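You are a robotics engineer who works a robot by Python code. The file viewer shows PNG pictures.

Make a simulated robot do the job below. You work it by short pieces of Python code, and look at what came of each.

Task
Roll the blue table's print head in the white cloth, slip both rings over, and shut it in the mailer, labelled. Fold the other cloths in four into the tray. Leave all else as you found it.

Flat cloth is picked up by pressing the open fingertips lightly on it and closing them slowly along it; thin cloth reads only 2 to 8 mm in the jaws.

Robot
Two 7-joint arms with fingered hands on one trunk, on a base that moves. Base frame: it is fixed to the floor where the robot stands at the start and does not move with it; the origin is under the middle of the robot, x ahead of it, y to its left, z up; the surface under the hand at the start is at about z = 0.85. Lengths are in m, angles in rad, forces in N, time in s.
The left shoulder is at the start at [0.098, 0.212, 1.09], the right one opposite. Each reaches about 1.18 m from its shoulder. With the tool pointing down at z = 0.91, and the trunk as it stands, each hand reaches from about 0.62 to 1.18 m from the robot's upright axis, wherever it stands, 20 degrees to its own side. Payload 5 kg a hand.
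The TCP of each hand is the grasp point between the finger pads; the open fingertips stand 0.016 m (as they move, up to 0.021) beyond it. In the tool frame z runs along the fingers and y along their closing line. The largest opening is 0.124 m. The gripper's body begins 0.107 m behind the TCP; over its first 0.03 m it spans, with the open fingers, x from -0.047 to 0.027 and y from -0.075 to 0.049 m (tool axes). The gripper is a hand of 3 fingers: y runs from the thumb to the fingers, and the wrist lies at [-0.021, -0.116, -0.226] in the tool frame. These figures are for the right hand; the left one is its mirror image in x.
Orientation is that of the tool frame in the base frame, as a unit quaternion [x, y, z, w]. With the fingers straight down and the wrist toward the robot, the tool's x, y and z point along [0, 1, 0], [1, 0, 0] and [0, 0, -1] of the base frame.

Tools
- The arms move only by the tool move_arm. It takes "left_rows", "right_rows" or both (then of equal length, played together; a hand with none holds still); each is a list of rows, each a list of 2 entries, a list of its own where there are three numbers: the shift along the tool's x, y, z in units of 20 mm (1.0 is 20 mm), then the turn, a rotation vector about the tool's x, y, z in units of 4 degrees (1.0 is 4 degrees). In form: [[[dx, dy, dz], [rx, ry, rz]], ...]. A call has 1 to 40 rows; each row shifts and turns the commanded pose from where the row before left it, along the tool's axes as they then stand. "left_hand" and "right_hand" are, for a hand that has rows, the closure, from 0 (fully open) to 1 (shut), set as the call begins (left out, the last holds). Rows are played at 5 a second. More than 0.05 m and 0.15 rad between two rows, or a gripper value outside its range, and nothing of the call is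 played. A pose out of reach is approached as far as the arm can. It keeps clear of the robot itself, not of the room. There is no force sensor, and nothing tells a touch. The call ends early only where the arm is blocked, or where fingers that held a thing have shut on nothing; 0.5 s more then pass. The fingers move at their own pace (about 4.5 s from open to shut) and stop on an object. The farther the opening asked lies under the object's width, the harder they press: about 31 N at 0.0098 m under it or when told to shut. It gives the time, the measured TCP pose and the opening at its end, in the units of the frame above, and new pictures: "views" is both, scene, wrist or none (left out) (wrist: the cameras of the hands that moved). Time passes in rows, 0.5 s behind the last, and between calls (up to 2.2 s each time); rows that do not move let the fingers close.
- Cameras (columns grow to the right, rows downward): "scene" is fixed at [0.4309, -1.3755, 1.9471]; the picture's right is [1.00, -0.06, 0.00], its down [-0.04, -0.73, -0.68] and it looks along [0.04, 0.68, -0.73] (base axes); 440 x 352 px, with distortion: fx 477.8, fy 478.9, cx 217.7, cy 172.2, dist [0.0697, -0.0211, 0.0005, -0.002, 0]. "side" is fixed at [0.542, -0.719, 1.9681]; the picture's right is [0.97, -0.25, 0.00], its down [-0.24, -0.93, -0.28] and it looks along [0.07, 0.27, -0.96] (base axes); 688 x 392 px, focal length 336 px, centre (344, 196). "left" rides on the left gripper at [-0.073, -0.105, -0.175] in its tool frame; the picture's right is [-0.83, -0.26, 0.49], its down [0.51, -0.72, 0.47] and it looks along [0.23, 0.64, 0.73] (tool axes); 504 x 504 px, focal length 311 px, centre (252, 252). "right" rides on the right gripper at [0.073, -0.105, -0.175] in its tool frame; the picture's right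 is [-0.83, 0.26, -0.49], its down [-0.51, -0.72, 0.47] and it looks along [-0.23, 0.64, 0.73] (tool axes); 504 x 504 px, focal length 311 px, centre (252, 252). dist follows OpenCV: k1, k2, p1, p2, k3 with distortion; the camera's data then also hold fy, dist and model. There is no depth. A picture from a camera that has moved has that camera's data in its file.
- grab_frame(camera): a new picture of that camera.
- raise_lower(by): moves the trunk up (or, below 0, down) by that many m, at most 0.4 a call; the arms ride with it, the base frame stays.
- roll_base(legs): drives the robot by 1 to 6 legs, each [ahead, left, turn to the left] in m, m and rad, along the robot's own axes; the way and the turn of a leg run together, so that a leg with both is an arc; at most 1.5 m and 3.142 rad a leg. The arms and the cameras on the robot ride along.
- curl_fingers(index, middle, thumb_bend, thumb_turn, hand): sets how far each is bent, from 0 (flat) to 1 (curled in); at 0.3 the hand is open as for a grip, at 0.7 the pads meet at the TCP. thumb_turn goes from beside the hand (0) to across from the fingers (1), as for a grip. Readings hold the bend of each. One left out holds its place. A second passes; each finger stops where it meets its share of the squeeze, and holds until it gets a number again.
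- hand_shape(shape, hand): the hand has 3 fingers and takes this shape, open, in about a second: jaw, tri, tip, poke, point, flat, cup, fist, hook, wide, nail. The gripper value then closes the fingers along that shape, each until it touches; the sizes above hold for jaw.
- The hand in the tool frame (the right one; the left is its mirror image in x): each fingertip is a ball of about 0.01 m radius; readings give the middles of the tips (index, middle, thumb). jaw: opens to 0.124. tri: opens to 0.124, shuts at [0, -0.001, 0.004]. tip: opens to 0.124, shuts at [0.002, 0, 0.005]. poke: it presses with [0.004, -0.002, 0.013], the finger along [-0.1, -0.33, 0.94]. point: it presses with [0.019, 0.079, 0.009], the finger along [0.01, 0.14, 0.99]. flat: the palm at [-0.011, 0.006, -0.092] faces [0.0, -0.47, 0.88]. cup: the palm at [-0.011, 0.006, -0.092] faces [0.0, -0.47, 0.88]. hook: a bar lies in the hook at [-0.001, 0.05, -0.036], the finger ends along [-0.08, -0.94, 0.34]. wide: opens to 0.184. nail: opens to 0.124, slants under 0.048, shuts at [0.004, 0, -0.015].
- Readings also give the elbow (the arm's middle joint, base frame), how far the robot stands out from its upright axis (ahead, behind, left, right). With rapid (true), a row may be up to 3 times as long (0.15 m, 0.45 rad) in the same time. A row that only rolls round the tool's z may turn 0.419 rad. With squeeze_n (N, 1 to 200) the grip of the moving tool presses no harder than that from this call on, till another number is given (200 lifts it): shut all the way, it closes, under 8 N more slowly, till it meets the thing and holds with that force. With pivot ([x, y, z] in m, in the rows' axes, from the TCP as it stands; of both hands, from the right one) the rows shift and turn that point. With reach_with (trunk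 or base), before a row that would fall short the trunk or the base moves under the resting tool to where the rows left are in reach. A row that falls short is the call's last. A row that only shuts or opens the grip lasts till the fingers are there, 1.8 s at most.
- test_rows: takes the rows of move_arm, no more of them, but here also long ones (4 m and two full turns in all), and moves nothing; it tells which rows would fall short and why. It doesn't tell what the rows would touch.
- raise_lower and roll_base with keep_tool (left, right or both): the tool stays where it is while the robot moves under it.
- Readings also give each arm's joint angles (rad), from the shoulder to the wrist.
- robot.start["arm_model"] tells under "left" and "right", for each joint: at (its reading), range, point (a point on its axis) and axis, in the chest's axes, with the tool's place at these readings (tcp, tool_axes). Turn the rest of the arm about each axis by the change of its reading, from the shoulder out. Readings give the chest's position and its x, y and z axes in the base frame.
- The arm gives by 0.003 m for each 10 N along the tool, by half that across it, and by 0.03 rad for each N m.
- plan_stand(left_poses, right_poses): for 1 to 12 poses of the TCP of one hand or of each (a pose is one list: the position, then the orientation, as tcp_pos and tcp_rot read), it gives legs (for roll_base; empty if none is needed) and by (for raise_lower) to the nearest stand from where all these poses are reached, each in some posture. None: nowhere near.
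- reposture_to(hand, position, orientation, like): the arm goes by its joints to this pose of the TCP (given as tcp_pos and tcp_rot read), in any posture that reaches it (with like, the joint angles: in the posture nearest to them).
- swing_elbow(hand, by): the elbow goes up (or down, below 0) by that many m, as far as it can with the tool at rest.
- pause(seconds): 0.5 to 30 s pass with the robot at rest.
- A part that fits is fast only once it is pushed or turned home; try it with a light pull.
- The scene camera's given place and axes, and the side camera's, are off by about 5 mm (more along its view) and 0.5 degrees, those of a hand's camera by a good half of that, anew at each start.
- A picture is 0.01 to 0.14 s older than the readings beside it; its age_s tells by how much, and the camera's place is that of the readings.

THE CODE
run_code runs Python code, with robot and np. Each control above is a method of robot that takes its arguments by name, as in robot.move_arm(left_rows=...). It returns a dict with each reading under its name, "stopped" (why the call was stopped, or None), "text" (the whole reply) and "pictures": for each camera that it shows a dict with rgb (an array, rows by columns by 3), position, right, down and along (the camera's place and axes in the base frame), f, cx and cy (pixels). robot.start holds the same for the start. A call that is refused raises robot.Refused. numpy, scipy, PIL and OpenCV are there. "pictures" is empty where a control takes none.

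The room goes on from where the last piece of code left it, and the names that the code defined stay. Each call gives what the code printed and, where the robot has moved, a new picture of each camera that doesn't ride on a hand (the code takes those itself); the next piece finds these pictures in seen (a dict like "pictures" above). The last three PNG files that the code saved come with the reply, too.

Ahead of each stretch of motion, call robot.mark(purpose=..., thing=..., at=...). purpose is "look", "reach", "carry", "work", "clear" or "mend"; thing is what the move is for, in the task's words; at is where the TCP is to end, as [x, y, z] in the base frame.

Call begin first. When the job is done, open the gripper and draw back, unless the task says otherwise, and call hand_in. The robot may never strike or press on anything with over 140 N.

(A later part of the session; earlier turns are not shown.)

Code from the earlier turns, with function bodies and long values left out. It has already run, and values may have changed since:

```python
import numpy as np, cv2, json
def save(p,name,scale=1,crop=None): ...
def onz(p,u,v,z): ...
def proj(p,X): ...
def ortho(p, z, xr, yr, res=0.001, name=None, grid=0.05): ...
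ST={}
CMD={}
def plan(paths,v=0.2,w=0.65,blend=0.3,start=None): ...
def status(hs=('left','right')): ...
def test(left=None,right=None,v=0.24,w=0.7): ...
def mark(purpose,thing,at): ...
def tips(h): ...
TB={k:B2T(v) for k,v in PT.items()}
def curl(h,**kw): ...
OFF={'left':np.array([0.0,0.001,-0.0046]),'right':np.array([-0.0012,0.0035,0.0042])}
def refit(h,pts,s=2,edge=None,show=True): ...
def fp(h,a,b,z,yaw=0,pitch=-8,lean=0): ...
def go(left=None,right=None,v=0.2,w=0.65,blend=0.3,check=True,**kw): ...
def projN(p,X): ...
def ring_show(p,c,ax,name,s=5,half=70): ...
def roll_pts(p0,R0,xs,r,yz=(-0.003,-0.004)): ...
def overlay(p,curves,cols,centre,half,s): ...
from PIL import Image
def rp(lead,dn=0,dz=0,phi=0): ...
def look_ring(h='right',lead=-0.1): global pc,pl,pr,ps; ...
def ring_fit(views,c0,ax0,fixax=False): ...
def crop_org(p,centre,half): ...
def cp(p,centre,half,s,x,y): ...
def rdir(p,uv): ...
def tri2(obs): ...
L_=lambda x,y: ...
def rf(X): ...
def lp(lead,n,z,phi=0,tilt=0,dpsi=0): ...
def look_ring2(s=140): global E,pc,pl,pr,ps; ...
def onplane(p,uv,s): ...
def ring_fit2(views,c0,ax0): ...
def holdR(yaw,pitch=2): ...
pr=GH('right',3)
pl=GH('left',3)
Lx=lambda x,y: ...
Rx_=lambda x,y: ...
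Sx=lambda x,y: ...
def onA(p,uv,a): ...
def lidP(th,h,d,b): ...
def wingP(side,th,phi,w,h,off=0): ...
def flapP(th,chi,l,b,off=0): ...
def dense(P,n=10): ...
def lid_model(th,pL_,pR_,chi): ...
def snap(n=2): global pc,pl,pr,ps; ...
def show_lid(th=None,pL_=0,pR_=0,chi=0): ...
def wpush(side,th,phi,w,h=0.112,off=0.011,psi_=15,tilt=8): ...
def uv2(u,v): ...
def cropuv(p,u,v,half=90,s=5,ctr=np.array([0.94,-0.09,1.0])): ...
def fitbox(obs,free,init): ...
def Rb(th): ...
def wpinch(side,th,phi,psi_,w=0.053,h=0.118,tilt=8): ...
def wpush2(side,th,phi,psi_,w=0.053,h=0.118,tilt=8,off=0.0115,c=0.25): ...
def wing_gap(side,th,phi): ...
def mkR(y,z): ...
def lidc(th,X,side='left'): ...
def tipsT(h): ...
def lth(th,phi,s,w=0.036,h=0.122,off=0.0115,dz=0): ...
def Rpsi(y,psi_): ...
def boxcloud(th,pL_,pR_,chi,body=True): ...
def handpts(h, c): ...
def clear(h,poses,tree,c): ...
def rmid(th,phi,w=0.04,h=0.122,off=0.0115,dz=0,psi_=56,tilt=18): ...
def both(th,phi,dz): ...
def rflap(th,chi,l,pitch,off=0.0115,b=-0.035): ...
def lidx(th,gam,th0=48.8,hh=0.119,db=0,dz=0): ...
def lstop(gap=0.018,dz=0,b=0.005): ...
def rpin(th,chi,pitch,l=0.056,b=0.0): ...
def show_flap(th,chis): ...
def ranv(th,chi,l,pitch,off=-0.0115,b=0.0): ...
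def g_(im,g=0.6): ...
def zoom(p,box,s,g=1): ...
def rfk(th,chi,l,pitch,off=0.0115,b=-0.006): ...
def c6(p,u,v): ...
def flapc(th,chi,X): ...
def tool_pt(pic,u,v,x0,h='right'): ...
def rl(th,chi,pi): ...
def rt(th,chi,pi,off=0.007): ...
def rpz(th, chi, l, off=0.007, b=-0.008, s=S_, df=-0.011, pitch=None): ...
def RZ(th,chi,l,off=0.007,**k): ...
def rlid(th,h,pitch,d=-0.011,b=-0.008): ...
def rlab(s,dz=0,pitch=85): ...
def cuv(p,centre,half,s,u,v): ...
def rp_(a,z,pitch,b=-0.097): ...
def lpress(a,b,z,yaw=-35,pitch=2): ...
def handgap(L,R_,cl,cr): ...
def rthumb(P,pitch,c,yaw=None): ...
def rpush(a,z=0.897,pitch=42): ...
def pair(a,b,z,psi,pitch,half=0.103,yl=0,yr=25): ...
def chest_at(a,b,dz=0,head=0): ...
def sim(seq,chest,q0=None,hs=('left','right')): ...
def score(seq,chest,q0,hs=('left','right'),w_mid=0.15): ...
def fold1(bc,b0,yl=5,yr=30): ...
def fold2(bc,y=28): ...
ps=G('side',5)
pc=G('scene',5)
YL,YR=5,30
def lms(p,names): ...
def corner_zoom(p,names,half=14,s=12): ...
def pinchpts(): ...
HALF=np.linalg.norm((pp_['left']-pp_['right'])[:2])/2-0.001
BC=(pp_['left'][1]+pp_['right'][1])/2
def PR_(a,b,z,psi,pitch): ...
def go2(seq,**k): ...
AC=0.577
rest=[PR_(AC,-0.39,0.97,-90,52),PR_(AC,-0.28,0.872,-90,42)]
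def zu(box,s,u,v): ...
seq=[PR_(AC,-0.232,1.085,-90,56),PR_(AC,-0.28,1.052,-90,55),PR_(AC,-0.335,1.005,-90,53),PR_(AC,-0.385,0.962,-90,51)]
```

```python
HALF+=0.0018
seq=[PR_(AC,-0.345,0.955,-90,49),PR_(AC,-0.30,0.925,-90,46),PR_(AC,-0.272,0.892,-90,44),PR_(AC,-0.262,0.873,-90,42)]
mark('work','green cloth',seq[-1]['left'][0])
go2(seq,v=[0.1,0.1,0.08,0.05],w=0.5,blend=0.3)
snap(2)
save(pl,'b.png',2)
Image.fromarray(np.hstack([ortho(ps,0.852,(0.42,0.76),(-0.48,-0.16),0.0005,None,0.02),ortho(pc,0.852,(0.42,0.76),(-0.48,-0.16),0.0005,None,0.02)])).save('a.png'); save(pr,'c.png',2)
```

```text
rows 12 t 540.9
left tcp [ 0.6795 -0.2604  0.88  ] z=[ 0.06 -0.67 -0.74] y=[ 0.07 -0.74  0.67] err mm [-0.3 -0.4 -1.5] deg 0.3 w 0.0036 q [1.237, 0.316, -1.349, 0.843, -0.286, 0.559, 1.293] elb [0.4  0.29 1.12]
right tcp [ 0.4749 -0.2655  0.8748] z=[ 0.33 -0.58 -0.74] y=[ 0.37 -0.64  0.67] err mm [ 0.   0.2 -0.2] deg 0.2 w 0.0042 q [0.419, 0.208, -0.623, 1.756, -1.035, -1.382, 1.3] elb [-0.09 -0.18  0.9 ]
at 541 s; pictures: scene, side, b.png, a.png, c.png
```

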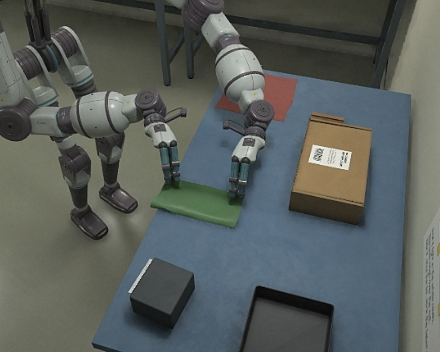

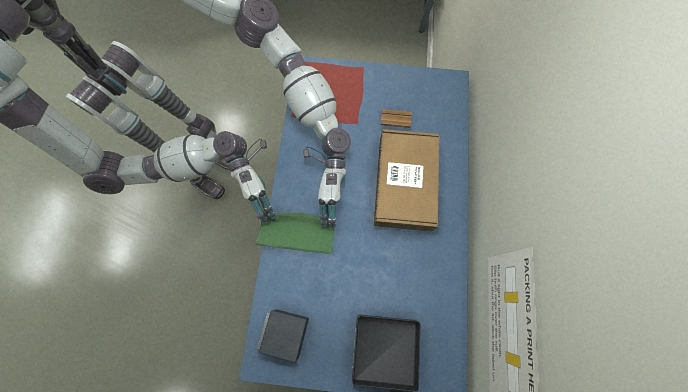

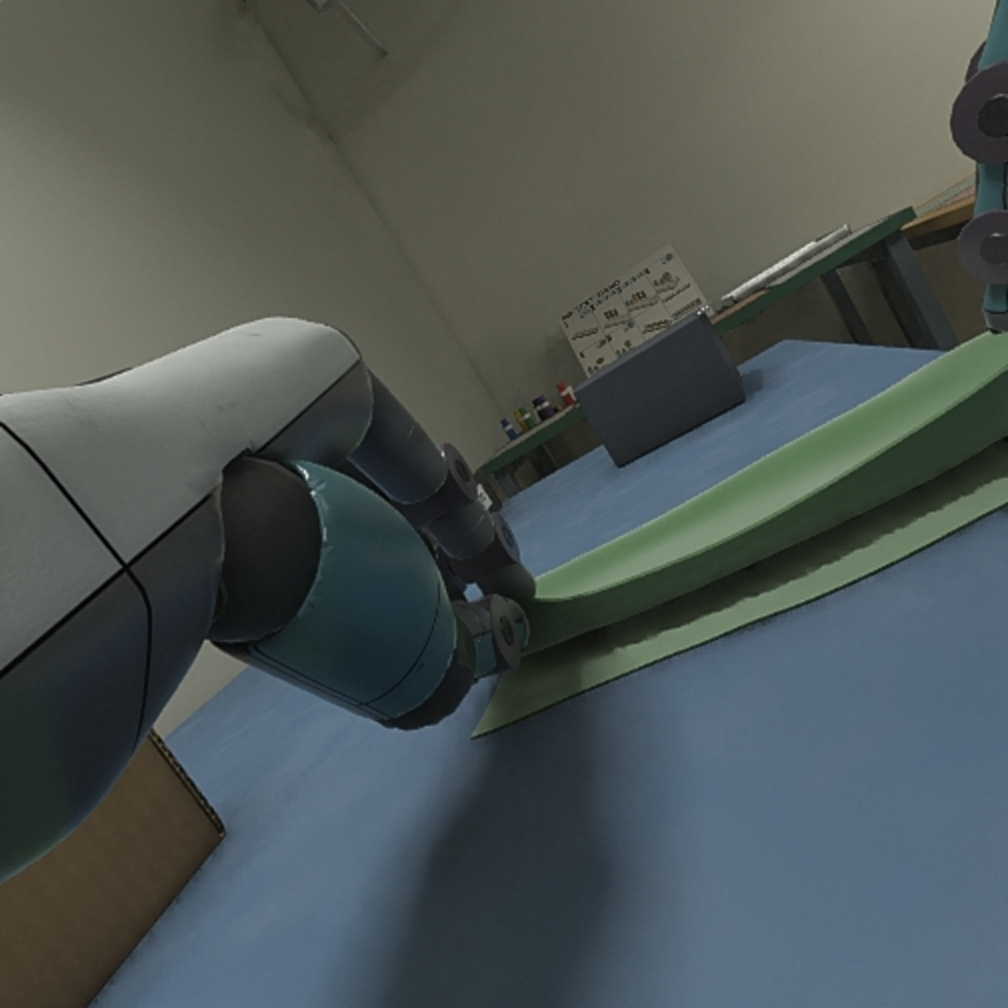

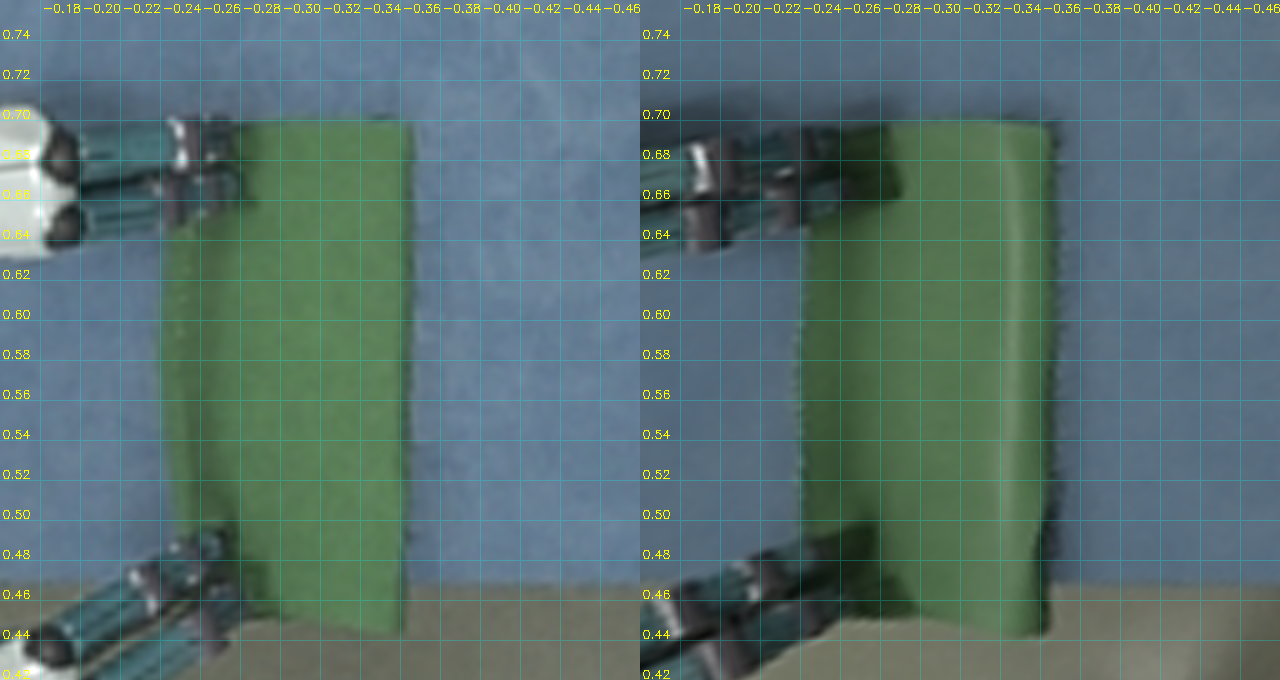

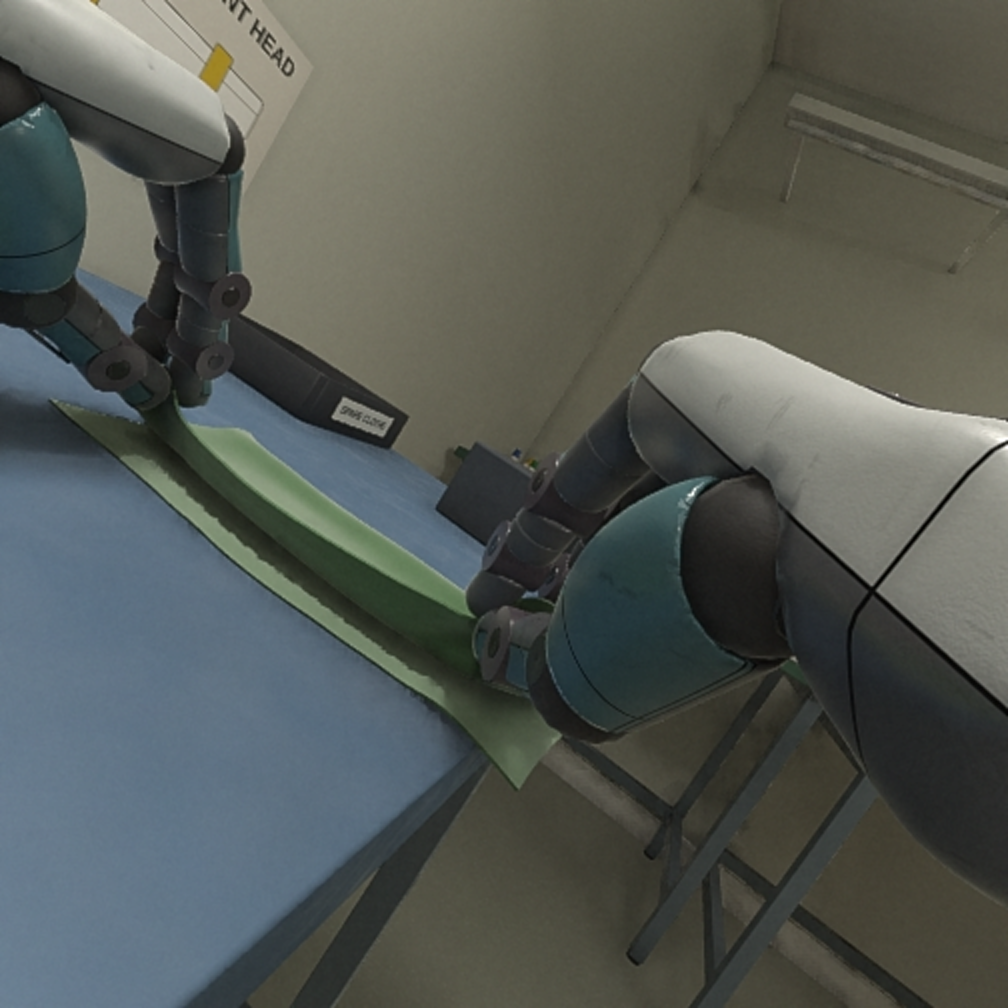

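```python
seq=[PR_(AC,-0.232,0.876,-90,41)]
mark('clear','green cloth',seq[-1]['left'][0])
curl('left',index=0.4,middle=0.4,thumb_bend=0.69); curl('right',index=0.4,middle=0.4,thumb_bend=0.69)
go2(seq,v=0.05,blend=0.2)
snap(2)
save(pl,'b.png',2)
Image.fromarray(np.hstack([ortho(ps,0.852,(0.42,0.76),(-0.48,-0.16),0.0005,None,0.02),ortho(pc,0.852,(0.42,0.76),(-0.48,-0.16),0.0005,None,0.02)])).save('a.png'); save(pr,'c.png',2)
```

```text
left curl None [0.43, 0.45, 0.69, 1.0] [[-0.0082, 0.0517, 0.0055], [0.0149, 0.0484, 0.0059], [0.0005, -0.0133, 0.0039]] 0.0492
right curl None [0.41, 0.44, 0.69, 1.0] [[0.0077, 0.0545, 0.0061], [-0.0143, 0.0498, 0.006], [0.0004, -0.0128, 0.0038]] 0.052
rows 5 t 546.2
left tcp [ 0.6795 -0.2304  0.884 ] z=[ 0.06 -0.66 -0.75] y=[ 0.07 -0.75  0.66] err mm [-0.2 -0.3 -0.5] deg 0.2 w 0.0536 q [1.237, 0.387, -1.367, 0.93, -0.291, 0.538, 1.318] elb [0.41 0.32 1.13]
right tcp [ 0.4749 -0.2359  0.8771] z=[ 0.33 -0.57 -0.75] y=[ 0.37 -0.65  0.66] err mm [-0.  -0.1 -0.9] deg 0.4 w 0.0544 q [0.445, 0.211, -0.698, 1.765, -1.014, -1.461, 1.318] elb [-0.08 -0.19  0.9 ]
at 546 s; pictures: scene, side, b.png, a.png, c.png
```

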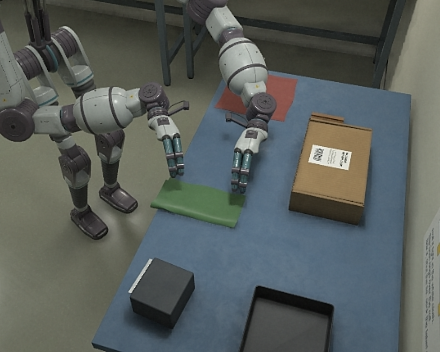

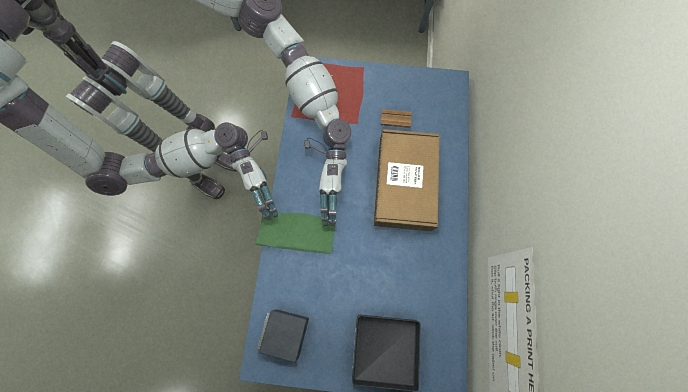

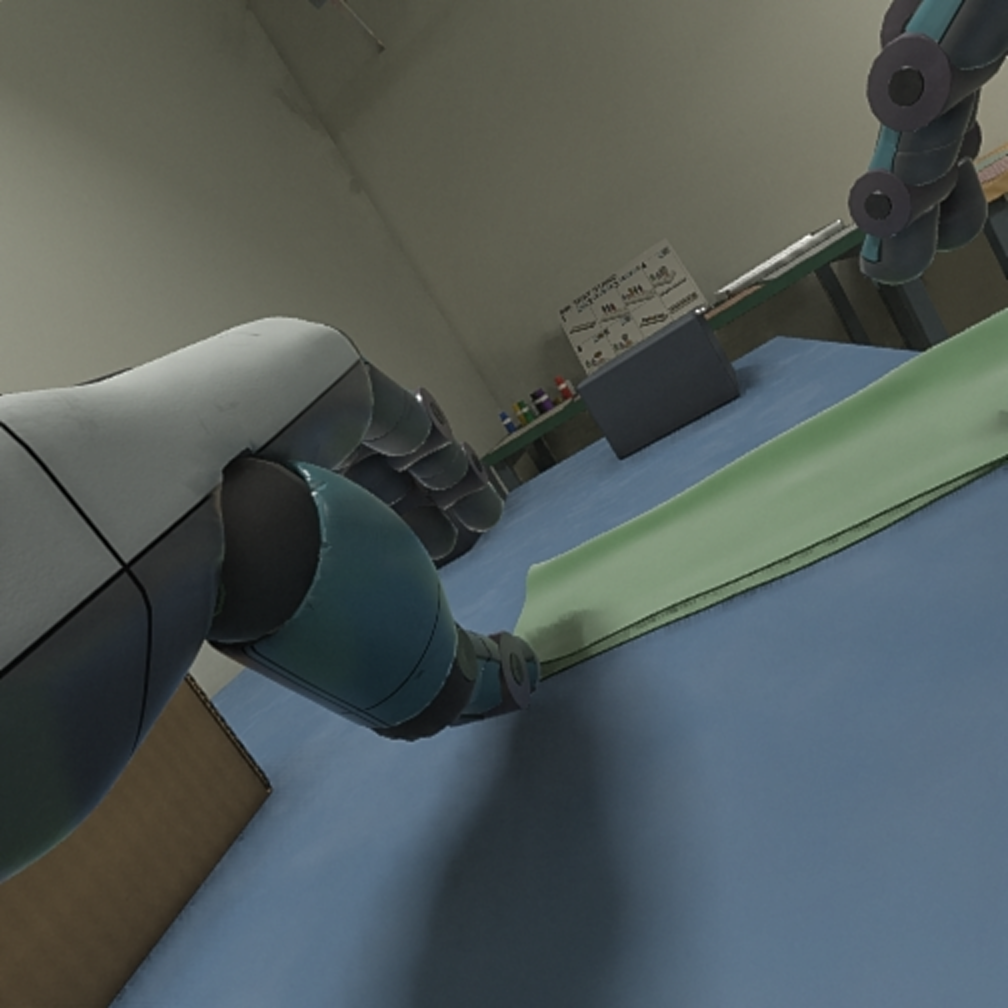

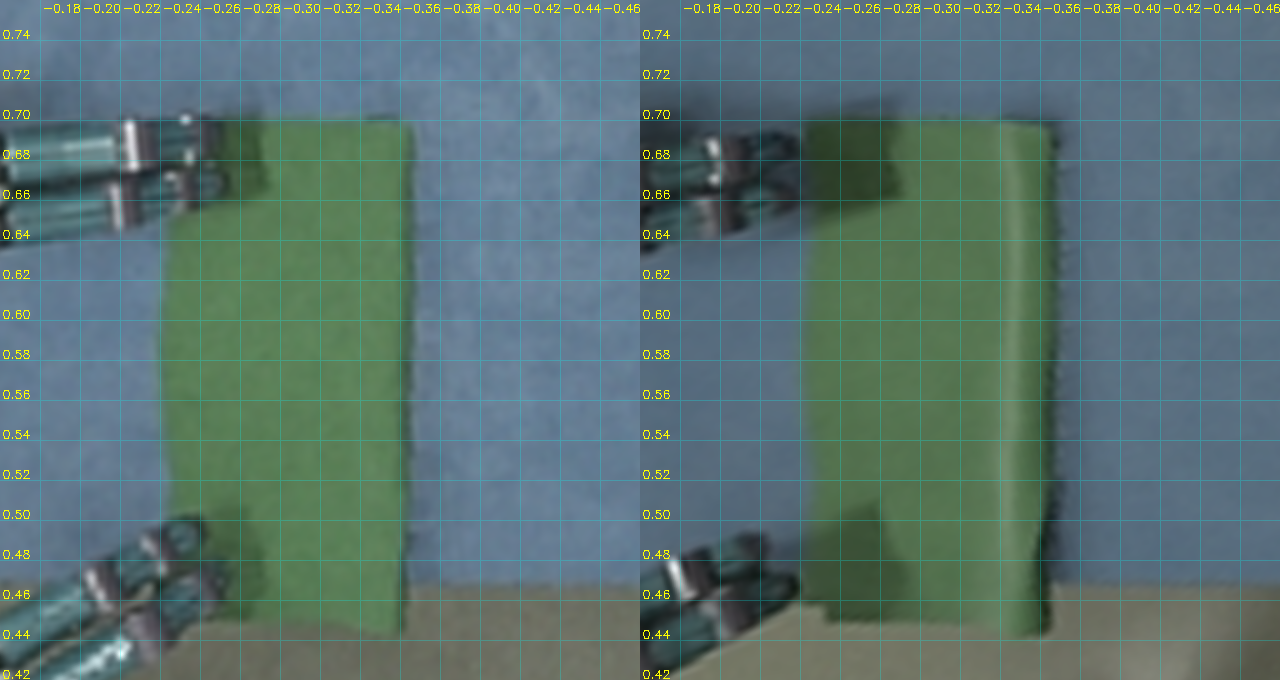

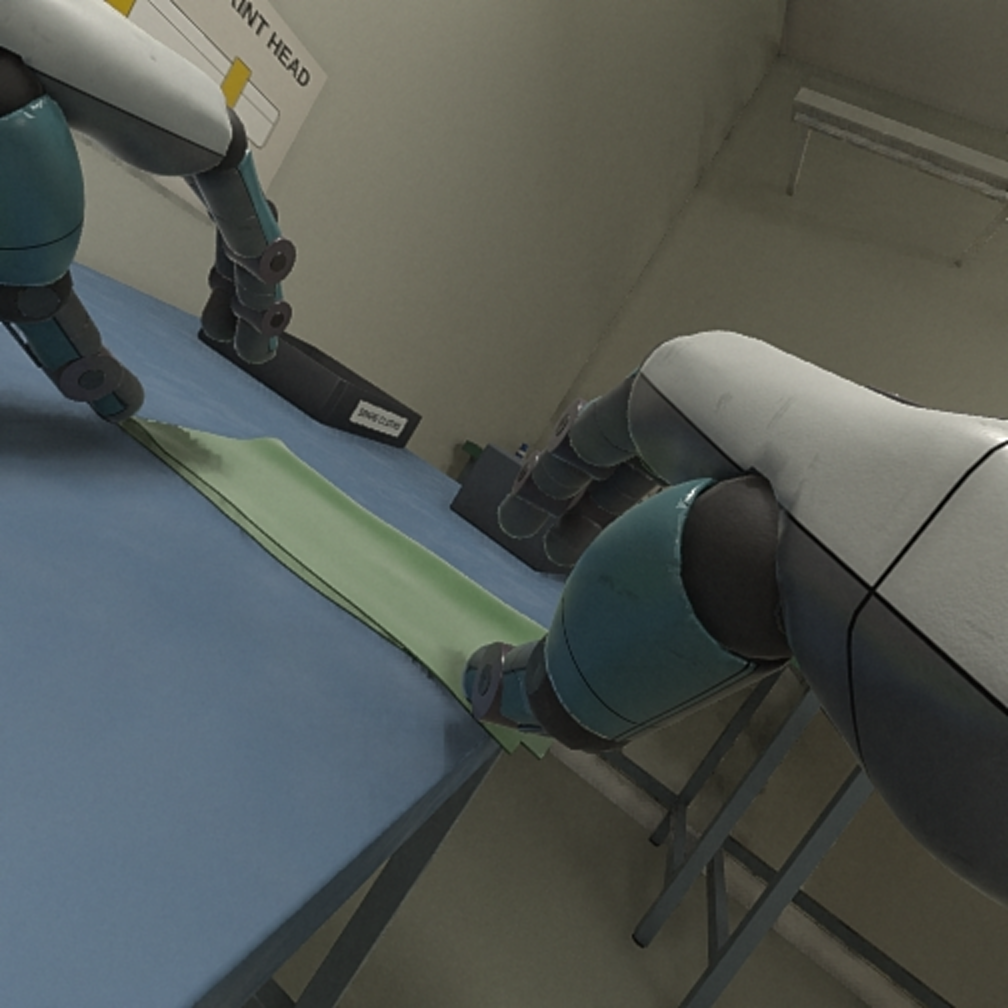

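```python
bL,bR=0.346,0.145
s1=PR_(AC,-0.19,0.93,-85,43); s2=PR_(0.55,0.05,0.99,-40,48)
Lw=[s1['left'],s2['left'],fp('left',0.49,bL-0.02,0.94,YL,50),fp('left',0.478,bL,0.897,YL,50)]
Rw=[s1['right'],s2['right'],fp('right',0.485,bR-0.02,0.94,YR,50),fp('right',0.474,bR,0.897,YR,50)]
P=plan({'left':Lw,'right':Rw},0.22,0.6,0.4); print([handgap(a,b,0.5,0.5)[0] for a,b in zip(P['left'],P['right'])])
mark('reach','red cloth',Lw[-1][0])
go(left=Lw,right=Rw,v=[0.15,0.24,0.24,0.12],w=0.62,blend=0.4)
curl('left',index=0.7,middle=0.7,thumb_bend=0.15); curl('right',index=0.7,middle=0.7,thumb_bend=0.15)
snap(3); status()
NM=['rNR','rFR','rFL','rNL','tFL']
Image.fromarray(lms(pl,NM)).save('b.png'); Image.fromarray(lms(pr,NM)).save('c.png')
Image.fromarray(np.vstack([corner_zoom(pl,NM),corner_zoom(pr,NM)])).save('a.png')
for p in(pl,pr): print([ (k,(np.ravel(proj(p,TB[k]))*2+0.5).round(1)) for k in NM])
```

```text
[105, 105, 102, 98, 93, 92, 92, 95, 100, 103, 101, 96, 94, 94, 97, 101, 102, 102]
rows 19 t 550.3
left tcp [0.4693 0.34   0.8973] z=[ 0.76  0.06 -0.64] y=[0.64 0.06 0.76] err mm [ 0.  -0.6 -0.4] deg 0.3 w 0.0538 q [-0.311, 0.843, -0.288, 2.241, -1.086, -1.133, 1.731] elb [-0.01  0.7   1.06]
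right tcp [0.464  0.1361 0.8898] z=[ 0.66  0.38 -0.65] y=[0.56 0.32 0.76] err mm [ 0.1 -0.1 -1.4] deg 0.3 w 0.0544 q [0.597, 0.454, -1.127, 1.888, -0.583, -0.267, 1.119] elb [-0.07 -0.3   0.95]
left curl None [0.59, 0.61, 0.13, 1.0] [[-0.0089, 0.0223, 0.0086], [0.0155, 0.0208, 0.0086], [0.0112, -0.0844, -0.0044]] 0.0938
right curl None [0.6, 0.62, 0.13, 1.0] [[0.0091, 0.0217, 0.0075], [-0.0154, 0.0195, 0.0069], [-0.011, -0.0841, -0.0041]] 0.093
left tcp [0.4695 0.3399 0.8976] z=[ 0.76  0.07 -0.65] y=[0.64 0.05 0.76] err mm [ 0.2 -0.7 -0.1] deg 0.2 w 0.0818 q [-0.311, 0.843, -0.288, 2.241, -1.082, -1.134, 1.728] elb [-0.01  0.7   1.06]
right tcp [0.4638 0.136  0.89  ] z=[ 0.66  0.38 -0.64] y=[0.56 0.32 0.76] err mm [-0.1 -0.2 -1.2] deg 0.2 w 0.093 q [0.597, 0.456, -1.129, 1.89, -0.581, -0.269, 1.119] elb [-0.07 -0.3   0.95]
[('rNR', array([1259.4,  388.6])), ('rFR', array([927.6, 397.1])), ('rFL', array([596.5, 573.3])), ('rNL', array([507.5, 735.4])), ('tFL', array([620.8, 510. ]))]
[('rNR', array([516.9, 758.3])), ('rFR', array([592.2, 687.6])), ('rFL', array([345.7, 524.7])), ('rNL', array([ 99.8, 454.6])), ('tFL', array([461.4, 553.8]))]
at 553 s; pictures: scene, side, b.png, c.png, a.png
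```

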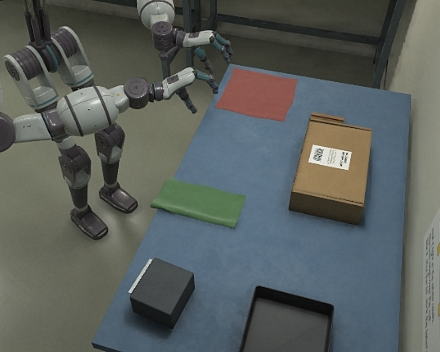

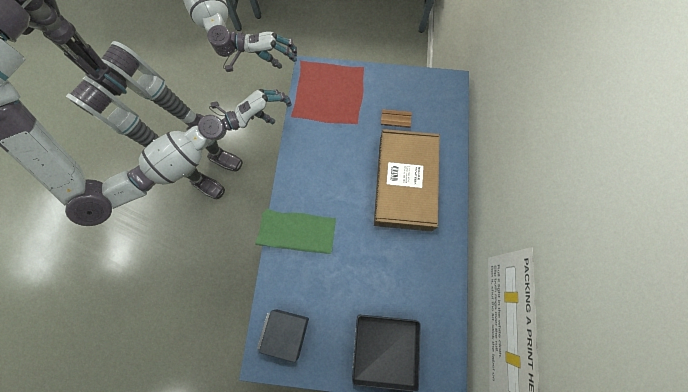

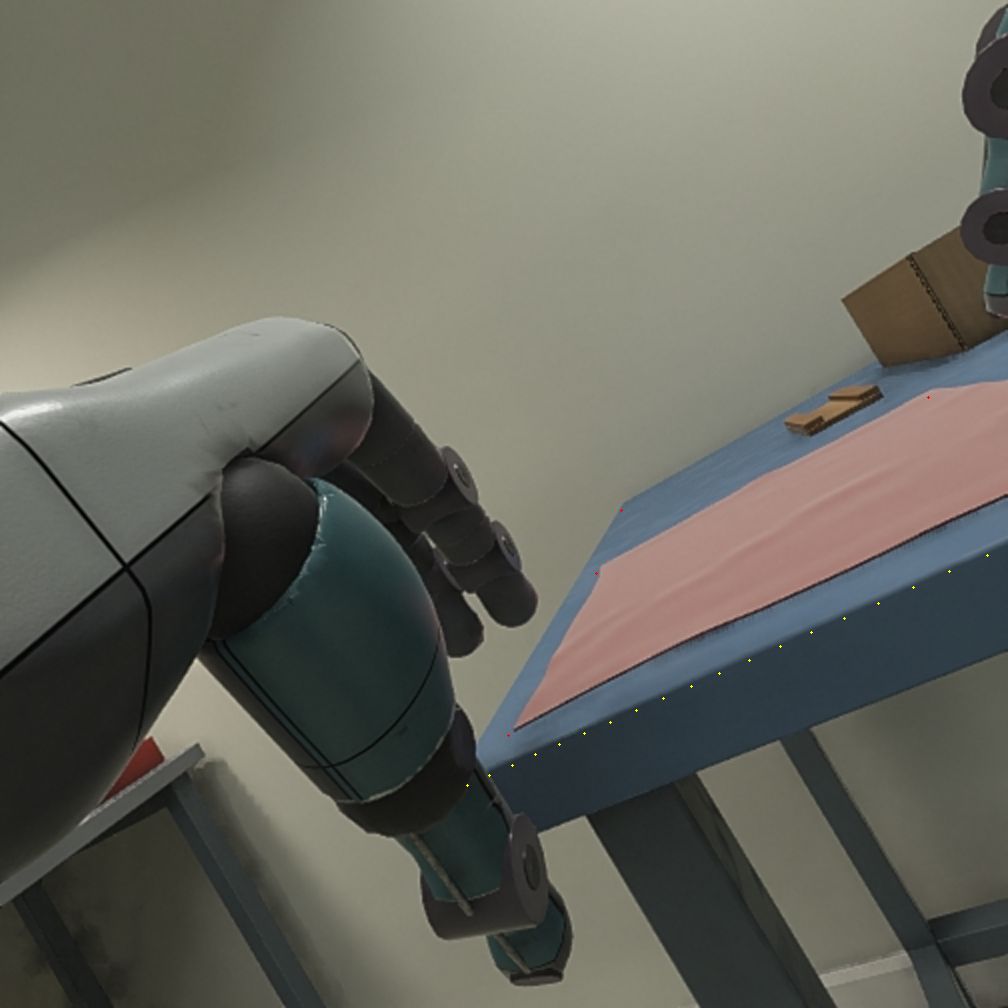

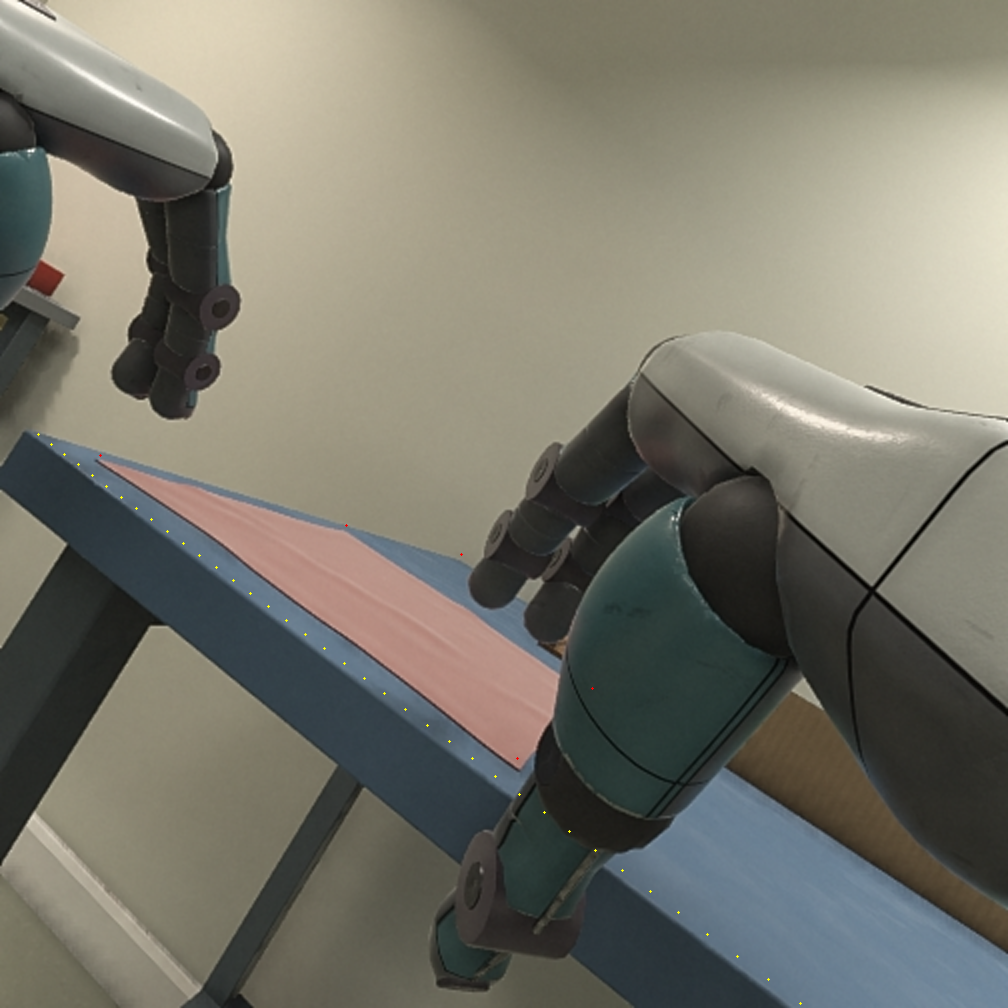

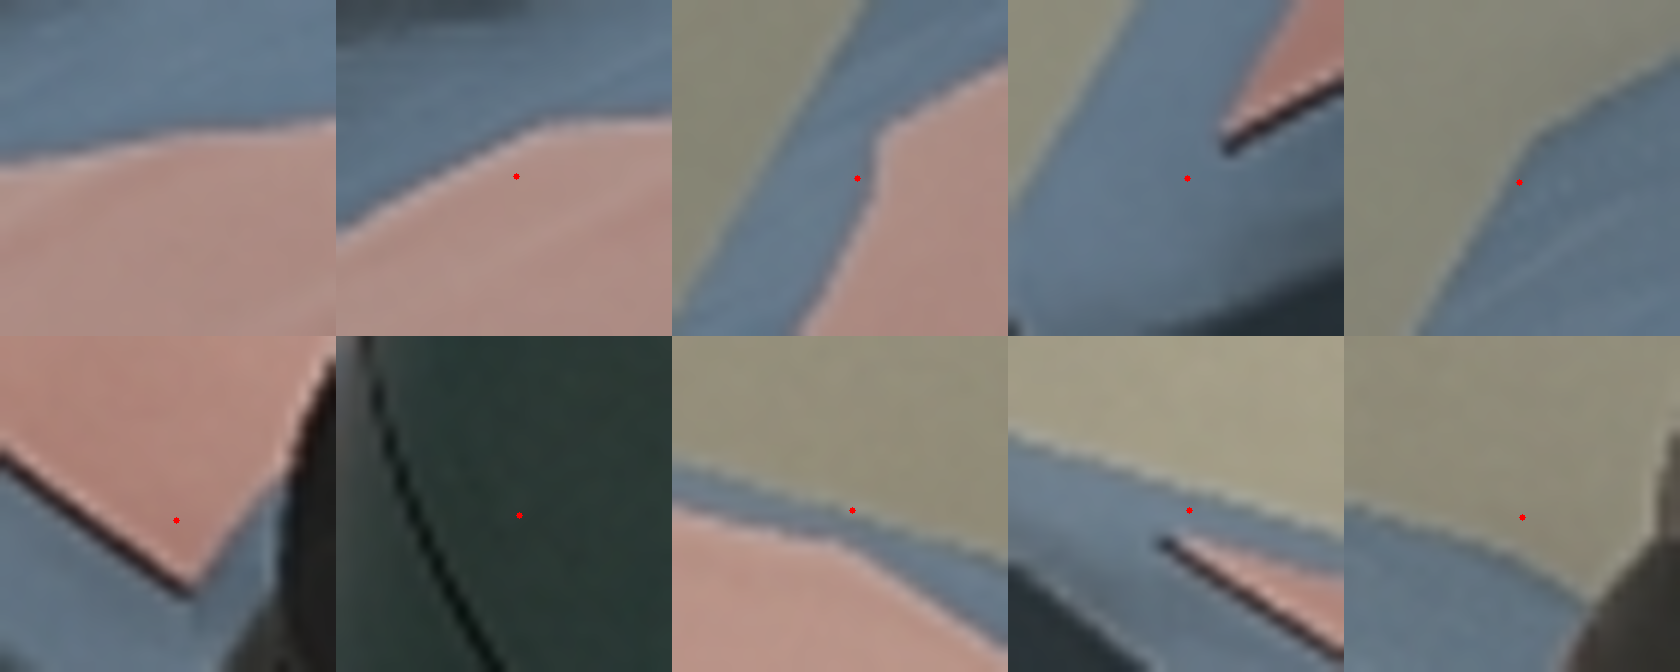

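```python
oL,_=refit('left',{'rFR':(931.3,388.4),'rFL':(600.2,566),'rNL':(513.5,730),'tFL':(623.3,502.3)},show=False)
oR,_=refit('right',{'rNR':(519.2,770),'rFL':(343.7,530.4),'rNL':(95.8,459.4),'tFL':(459,560.5)},show=False)
assert np.abs(oL).max()<0.01 and np.abs(oR).max()<0.01
OFF['left']=oL.copy(); OFF['right']=oR.copy()
Lw=[fp('left',0.505,bL,0.872,YL,50),fp('left',0.512,bL,0.856,YL,50)]
Rw=[fp('right',0.500,bR,0.868,YR,50),fp('right',0.515,bR,0.857,YR,50)]
mark('reach','red cloth',Lw[-1][0])
go(left=Lw,right=Rw,v=[0.06,0.025],blend=0.2)
print(tipsT('left'),tipsT('right'),tips('left')+OFF['left'],tips('right')+OFF['right'])
snap(2)
Image.fromarray(np.hstack([np.array(zoom(pl,(180,250,340,380),5,0.7)),np.array(zoom(pr,(170,250,330,380),5,0.7))])).save('b.png')
```

```text
left offset mm [-0.9  4.2 -6.8] rot [0.9 6.2 2.5] cost 4.2
right offset mm [1.7 9.8 3.1] rot [ 0.8 -5.7  0. ] cost 3.9
rows 8 t 555.0
left tcp [0.5014 0.3361 0.86  ] z=[ 0.76  0.07 -0.64] y=[0.64 0.06 0.77] err mm [-1.3 -0.8  2. ] deg 0.1 w 0.0822 q [-0.22, 0.799, -0.326, 2.112, -1.107, -1.077, 1.768] elb [0.01 0.68 1.03]
right tcp [0.5012 0.1329 0.8507] z=[ 0.67  0.38 -0.64] y=[0.55 0.32 0.77] err mm [-1.  -0.4  1.6] deg 0.2 w 0.0828 q [0.564, 0.372, -1.052, 1.724, -0.627, -0.136, 1.114] elb [-0.06 -0.26  0.93]
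[[-0.0078  0.0098  0.0051]
 [ 0.0162  0.011   0.0055]
 [ 0.0114 -0.0853 -0.005 ]] [[ 0.0076  0.0103  0.0049]
 [-0.0147  0.0105  0.0048]
 [-0.0114 -0.0845 -0.0041]] [[0.51130156 0.33337794 0.8574335 ]
 [0.5102864  0.35738023 0.85811166]
 [0.4411712  0.34656611 0.79093188]] [[0.50801931 0.15451486 0.85854437]
 [0.51922154 0.13523322 0.85880554]
 [0.45900134 0.10409181 0.79158322]]
at 555 s; pictures: scene, side, b.png
```

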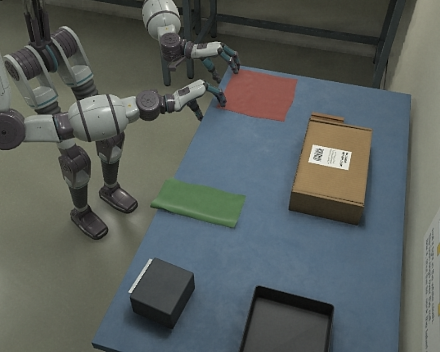

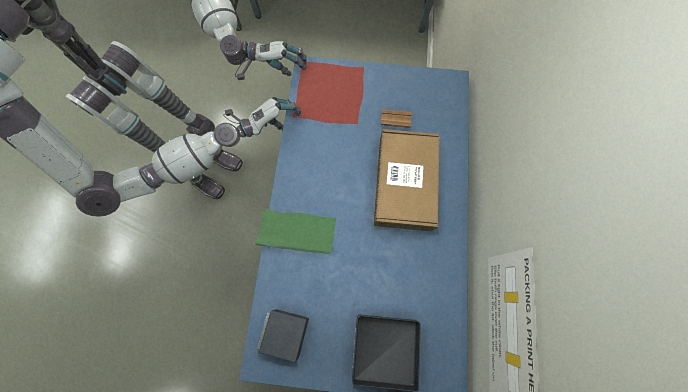

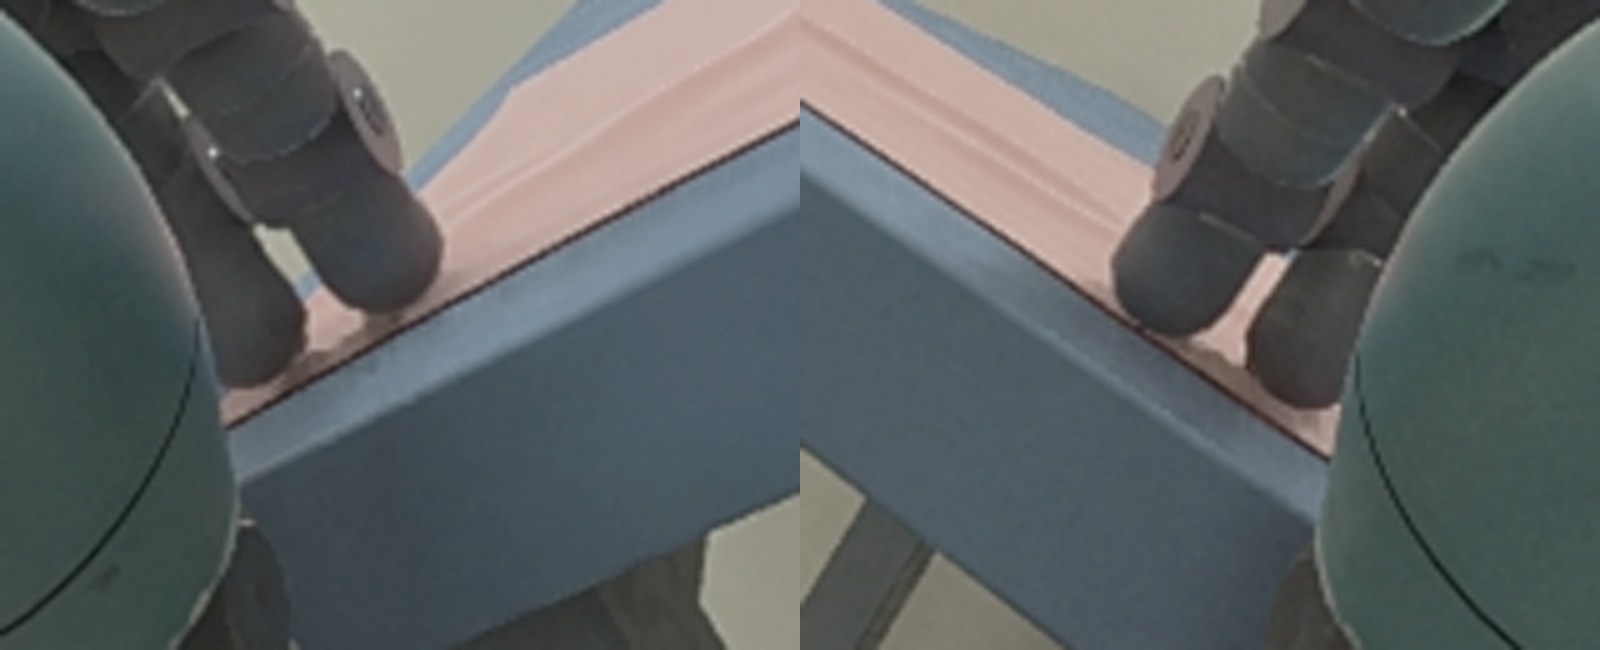

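```python
Lw=[fp('left',0.468,bL,0.8555,YL,50)]; Rw=[fp('right',0.469,bR,0.856,YR,50)]
mark('work','red cloth',Lw[-1][0])
go(left=Lw,right=Rw,v=0.04,blend=0.2)
print(tips('left')+OFF['left'],tips('right')+OFF['right'])
snap(2)
Image.fromarray(np.hstack([np.array(zoom(pl,(180,250,340,380),5,0.7)),np.array(zoom(pr,(170,250,330,380),5,0.7))])).save('b.png')
Image.fromarray(np.hstack([ortho(ps,0.85,(0.42,0.76),(0.06,0.42),0.0005,None,0.02),ortho(pc,0.85,(0.42,0.76),(0.06,0.42),0.0005,None,0.02)])).save('a.png')
```

```text
rows 7 t 556.7
left tcp [0.4584 0.3358 0.8595] z=[ 0.76  0.06 -0.64] y=[0.64 0.05 0.77] err mm [-0.4 -1.   2. ] deg 0.2 w 0.083 q [-0.304, 0.798, -0.335, 2.166, -1.171, -1.117, 1.791] elb [-0.02  0.69  1.04]
right tcp [0.4561 0.1334 0.8488] z=[ 0.67  0.38 -0.64] y=[0.55 0.32 0.77] err mm [-0.1 -0.   0.7] deg 0.3 w 0.0828 q [0.482, 0.415, -1.035, 1.819, -0.649, -0.154, 1.086] elb [-0.11 -0.27  0.93]
[[0.4686653  0.33296884 0.85894458]
 [0.46718231 0.35672685 0.85810927]
 [0.39803398 0.34646845 0.79055045]] [[0.46294723 0.15492979 0.85664596]
 [0.47804454 0.13616917 0.85819843]
 [0.41401089 0.10449736 0.7896322 ]]
at 557 s; pictures: scene, side, b.png, a.png
```

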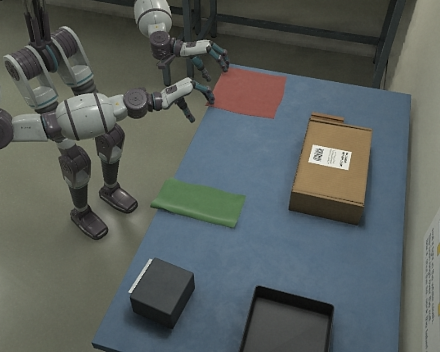

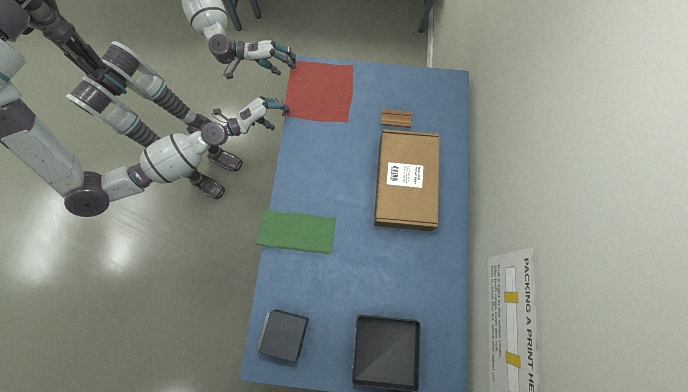

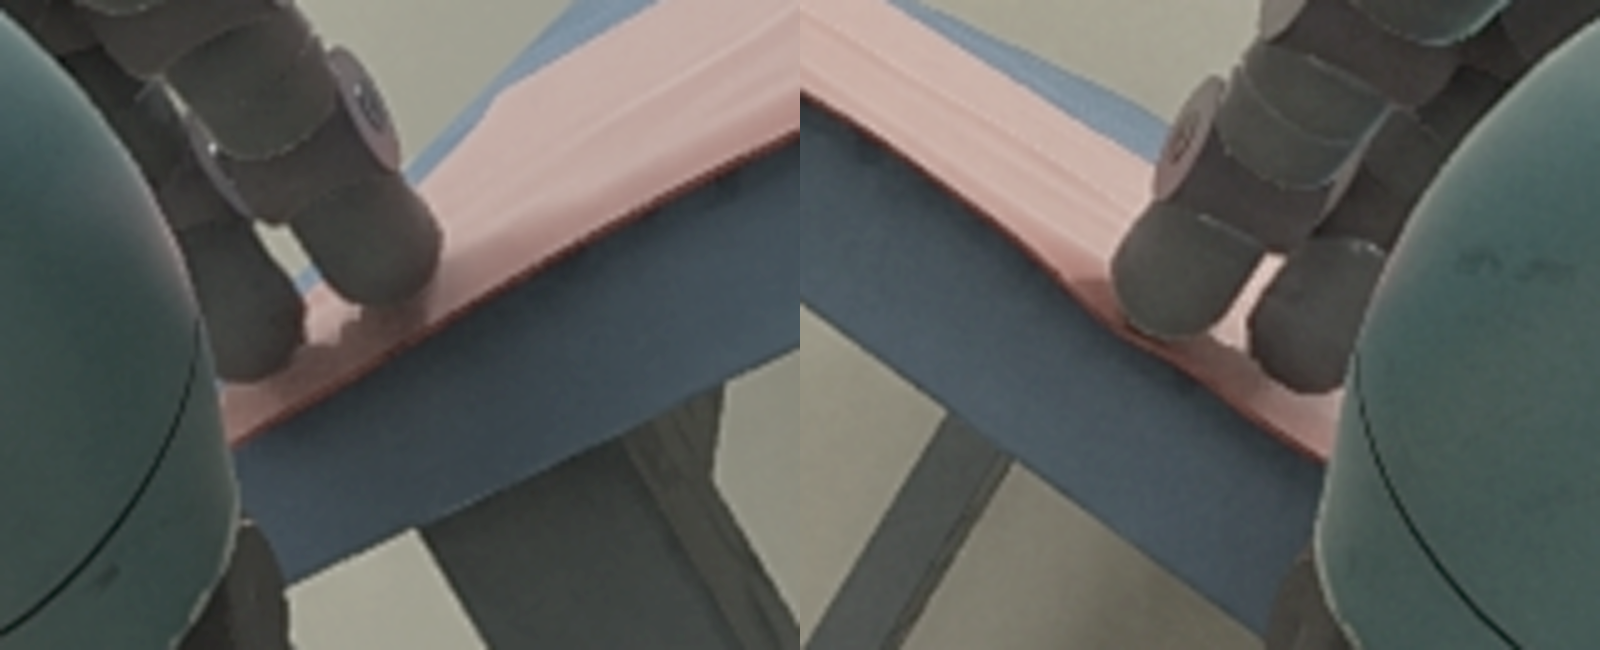

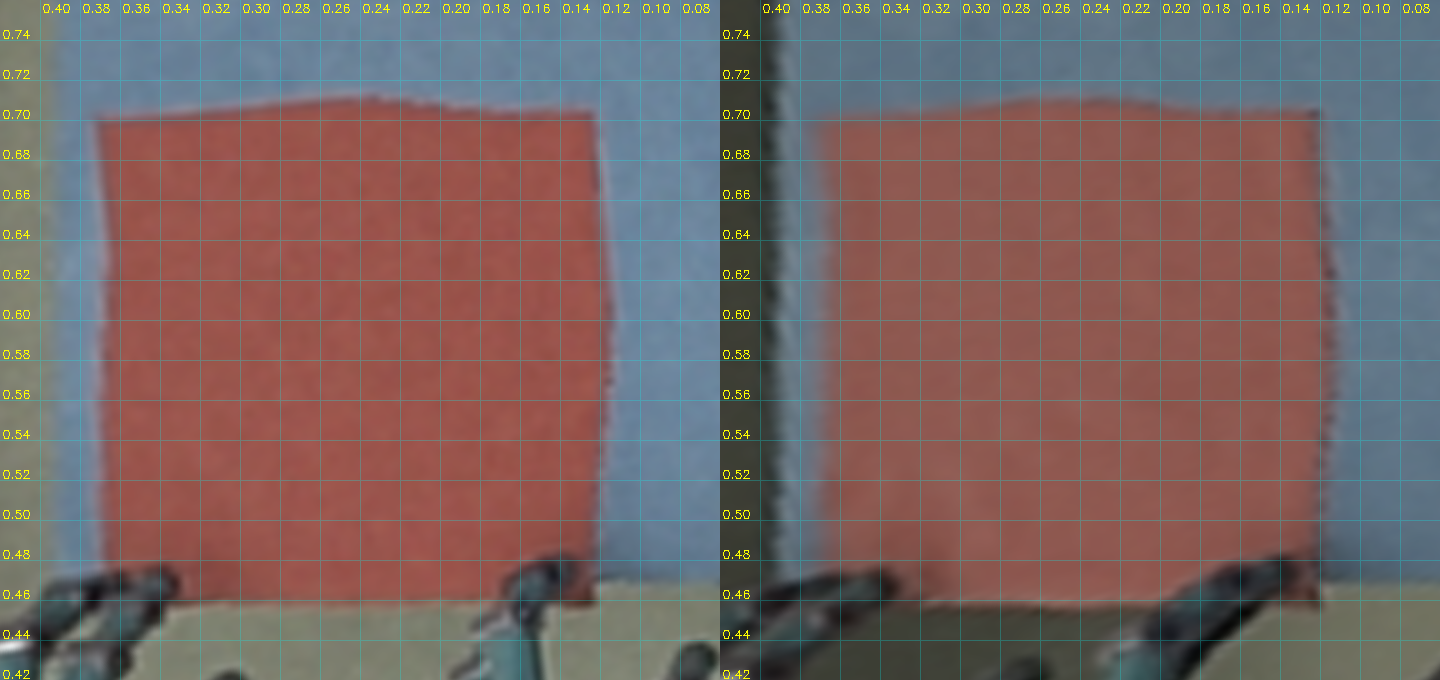

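```python
mark('reach','red cloth',CMD['left'][0])
curl('left',thumb_bend=0.78); curl('right',thumb_bend=0.78)
assert 0.002<ST['left_width']<0.009 and 0.002<ST['right_width']<0.009
pp_=pinchpts(); print(pp_)
HALF=np.linalg.norm((pp_['left']-pp_['right'])[:2])/2-0.0003; BC=(pp_['left'][1]+pp_['right'][1])/2; print(HALF,BC)
seq=[PR_(0.460,BC,0.866,0,50),PR_(0.475,BC,0.91,0,51)]
mark('work','red cloth',seq[-1]['left'][0])
go2(seq,v=[0.04,0.08],blend=0.2)
snap(2)
Image.fromarray(np.hstack([np.array(zoom(pl,(150,200,400,420),3,0.7)),np.array(zoom(pr,(30,170,330,390),3,0.7))])).save('b.png')
Image.fromarray(np.hstack([np.array(zoom(ps,(260,30,380,150),7,1)),np.array(zoom(pc,(185,25,305,145),7,1))])).save('a.png')
```

```text
left curl None [0.67, 0.68, 0.74, 1.0] [[-0.0089, 0.0126, 0.0053], [0.0162, 0.0114, 0.0051], [-0.0011, -0.0045, 0.0011]] 0.004
right curl None [0.65, 0.66, 0.73, 1.0] [[0.008, 0.0147, 0.0062], [-0.0149, 0.0143, 0.0061], [0.001, -0.0039, 0.0015]] 0.005
{'left': array([0.4606876 , 0.34335261, 0.84809932]), 'right': array([0.46149155, 0.14297439, 0.84859932])}
0.09988991347715537 0.24316350071763299
rows 7 t 561.4
left tcp [0.4729 0.3357 0.9191] z=[ 0.77  0.07 -0.63] y=[0.63 0.05 0.78] err mm [-0.1 -0.9 -0.2] deg 0.2 w 0.0036 q [-0.304, 0.846, -0.274, 2.274, -1.068, -1.141, 1.689] elb [-0.    0.7   1.06]
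right tcp [0.4695 0.1336 0.9087] z=[ 0.67  0.39 -0.63] y=[0.54 0.31 0.78] err mm [-0.2 -0.  -0.7] deg 0.2 w 0.0006 q [0.614, 0.459, -1.124, 1.906, -0.576, -0.274, 1.124] elb [-0.07 -0.3   0.95]
at 562 s; pictures: scene, side, b.png, a.png
```

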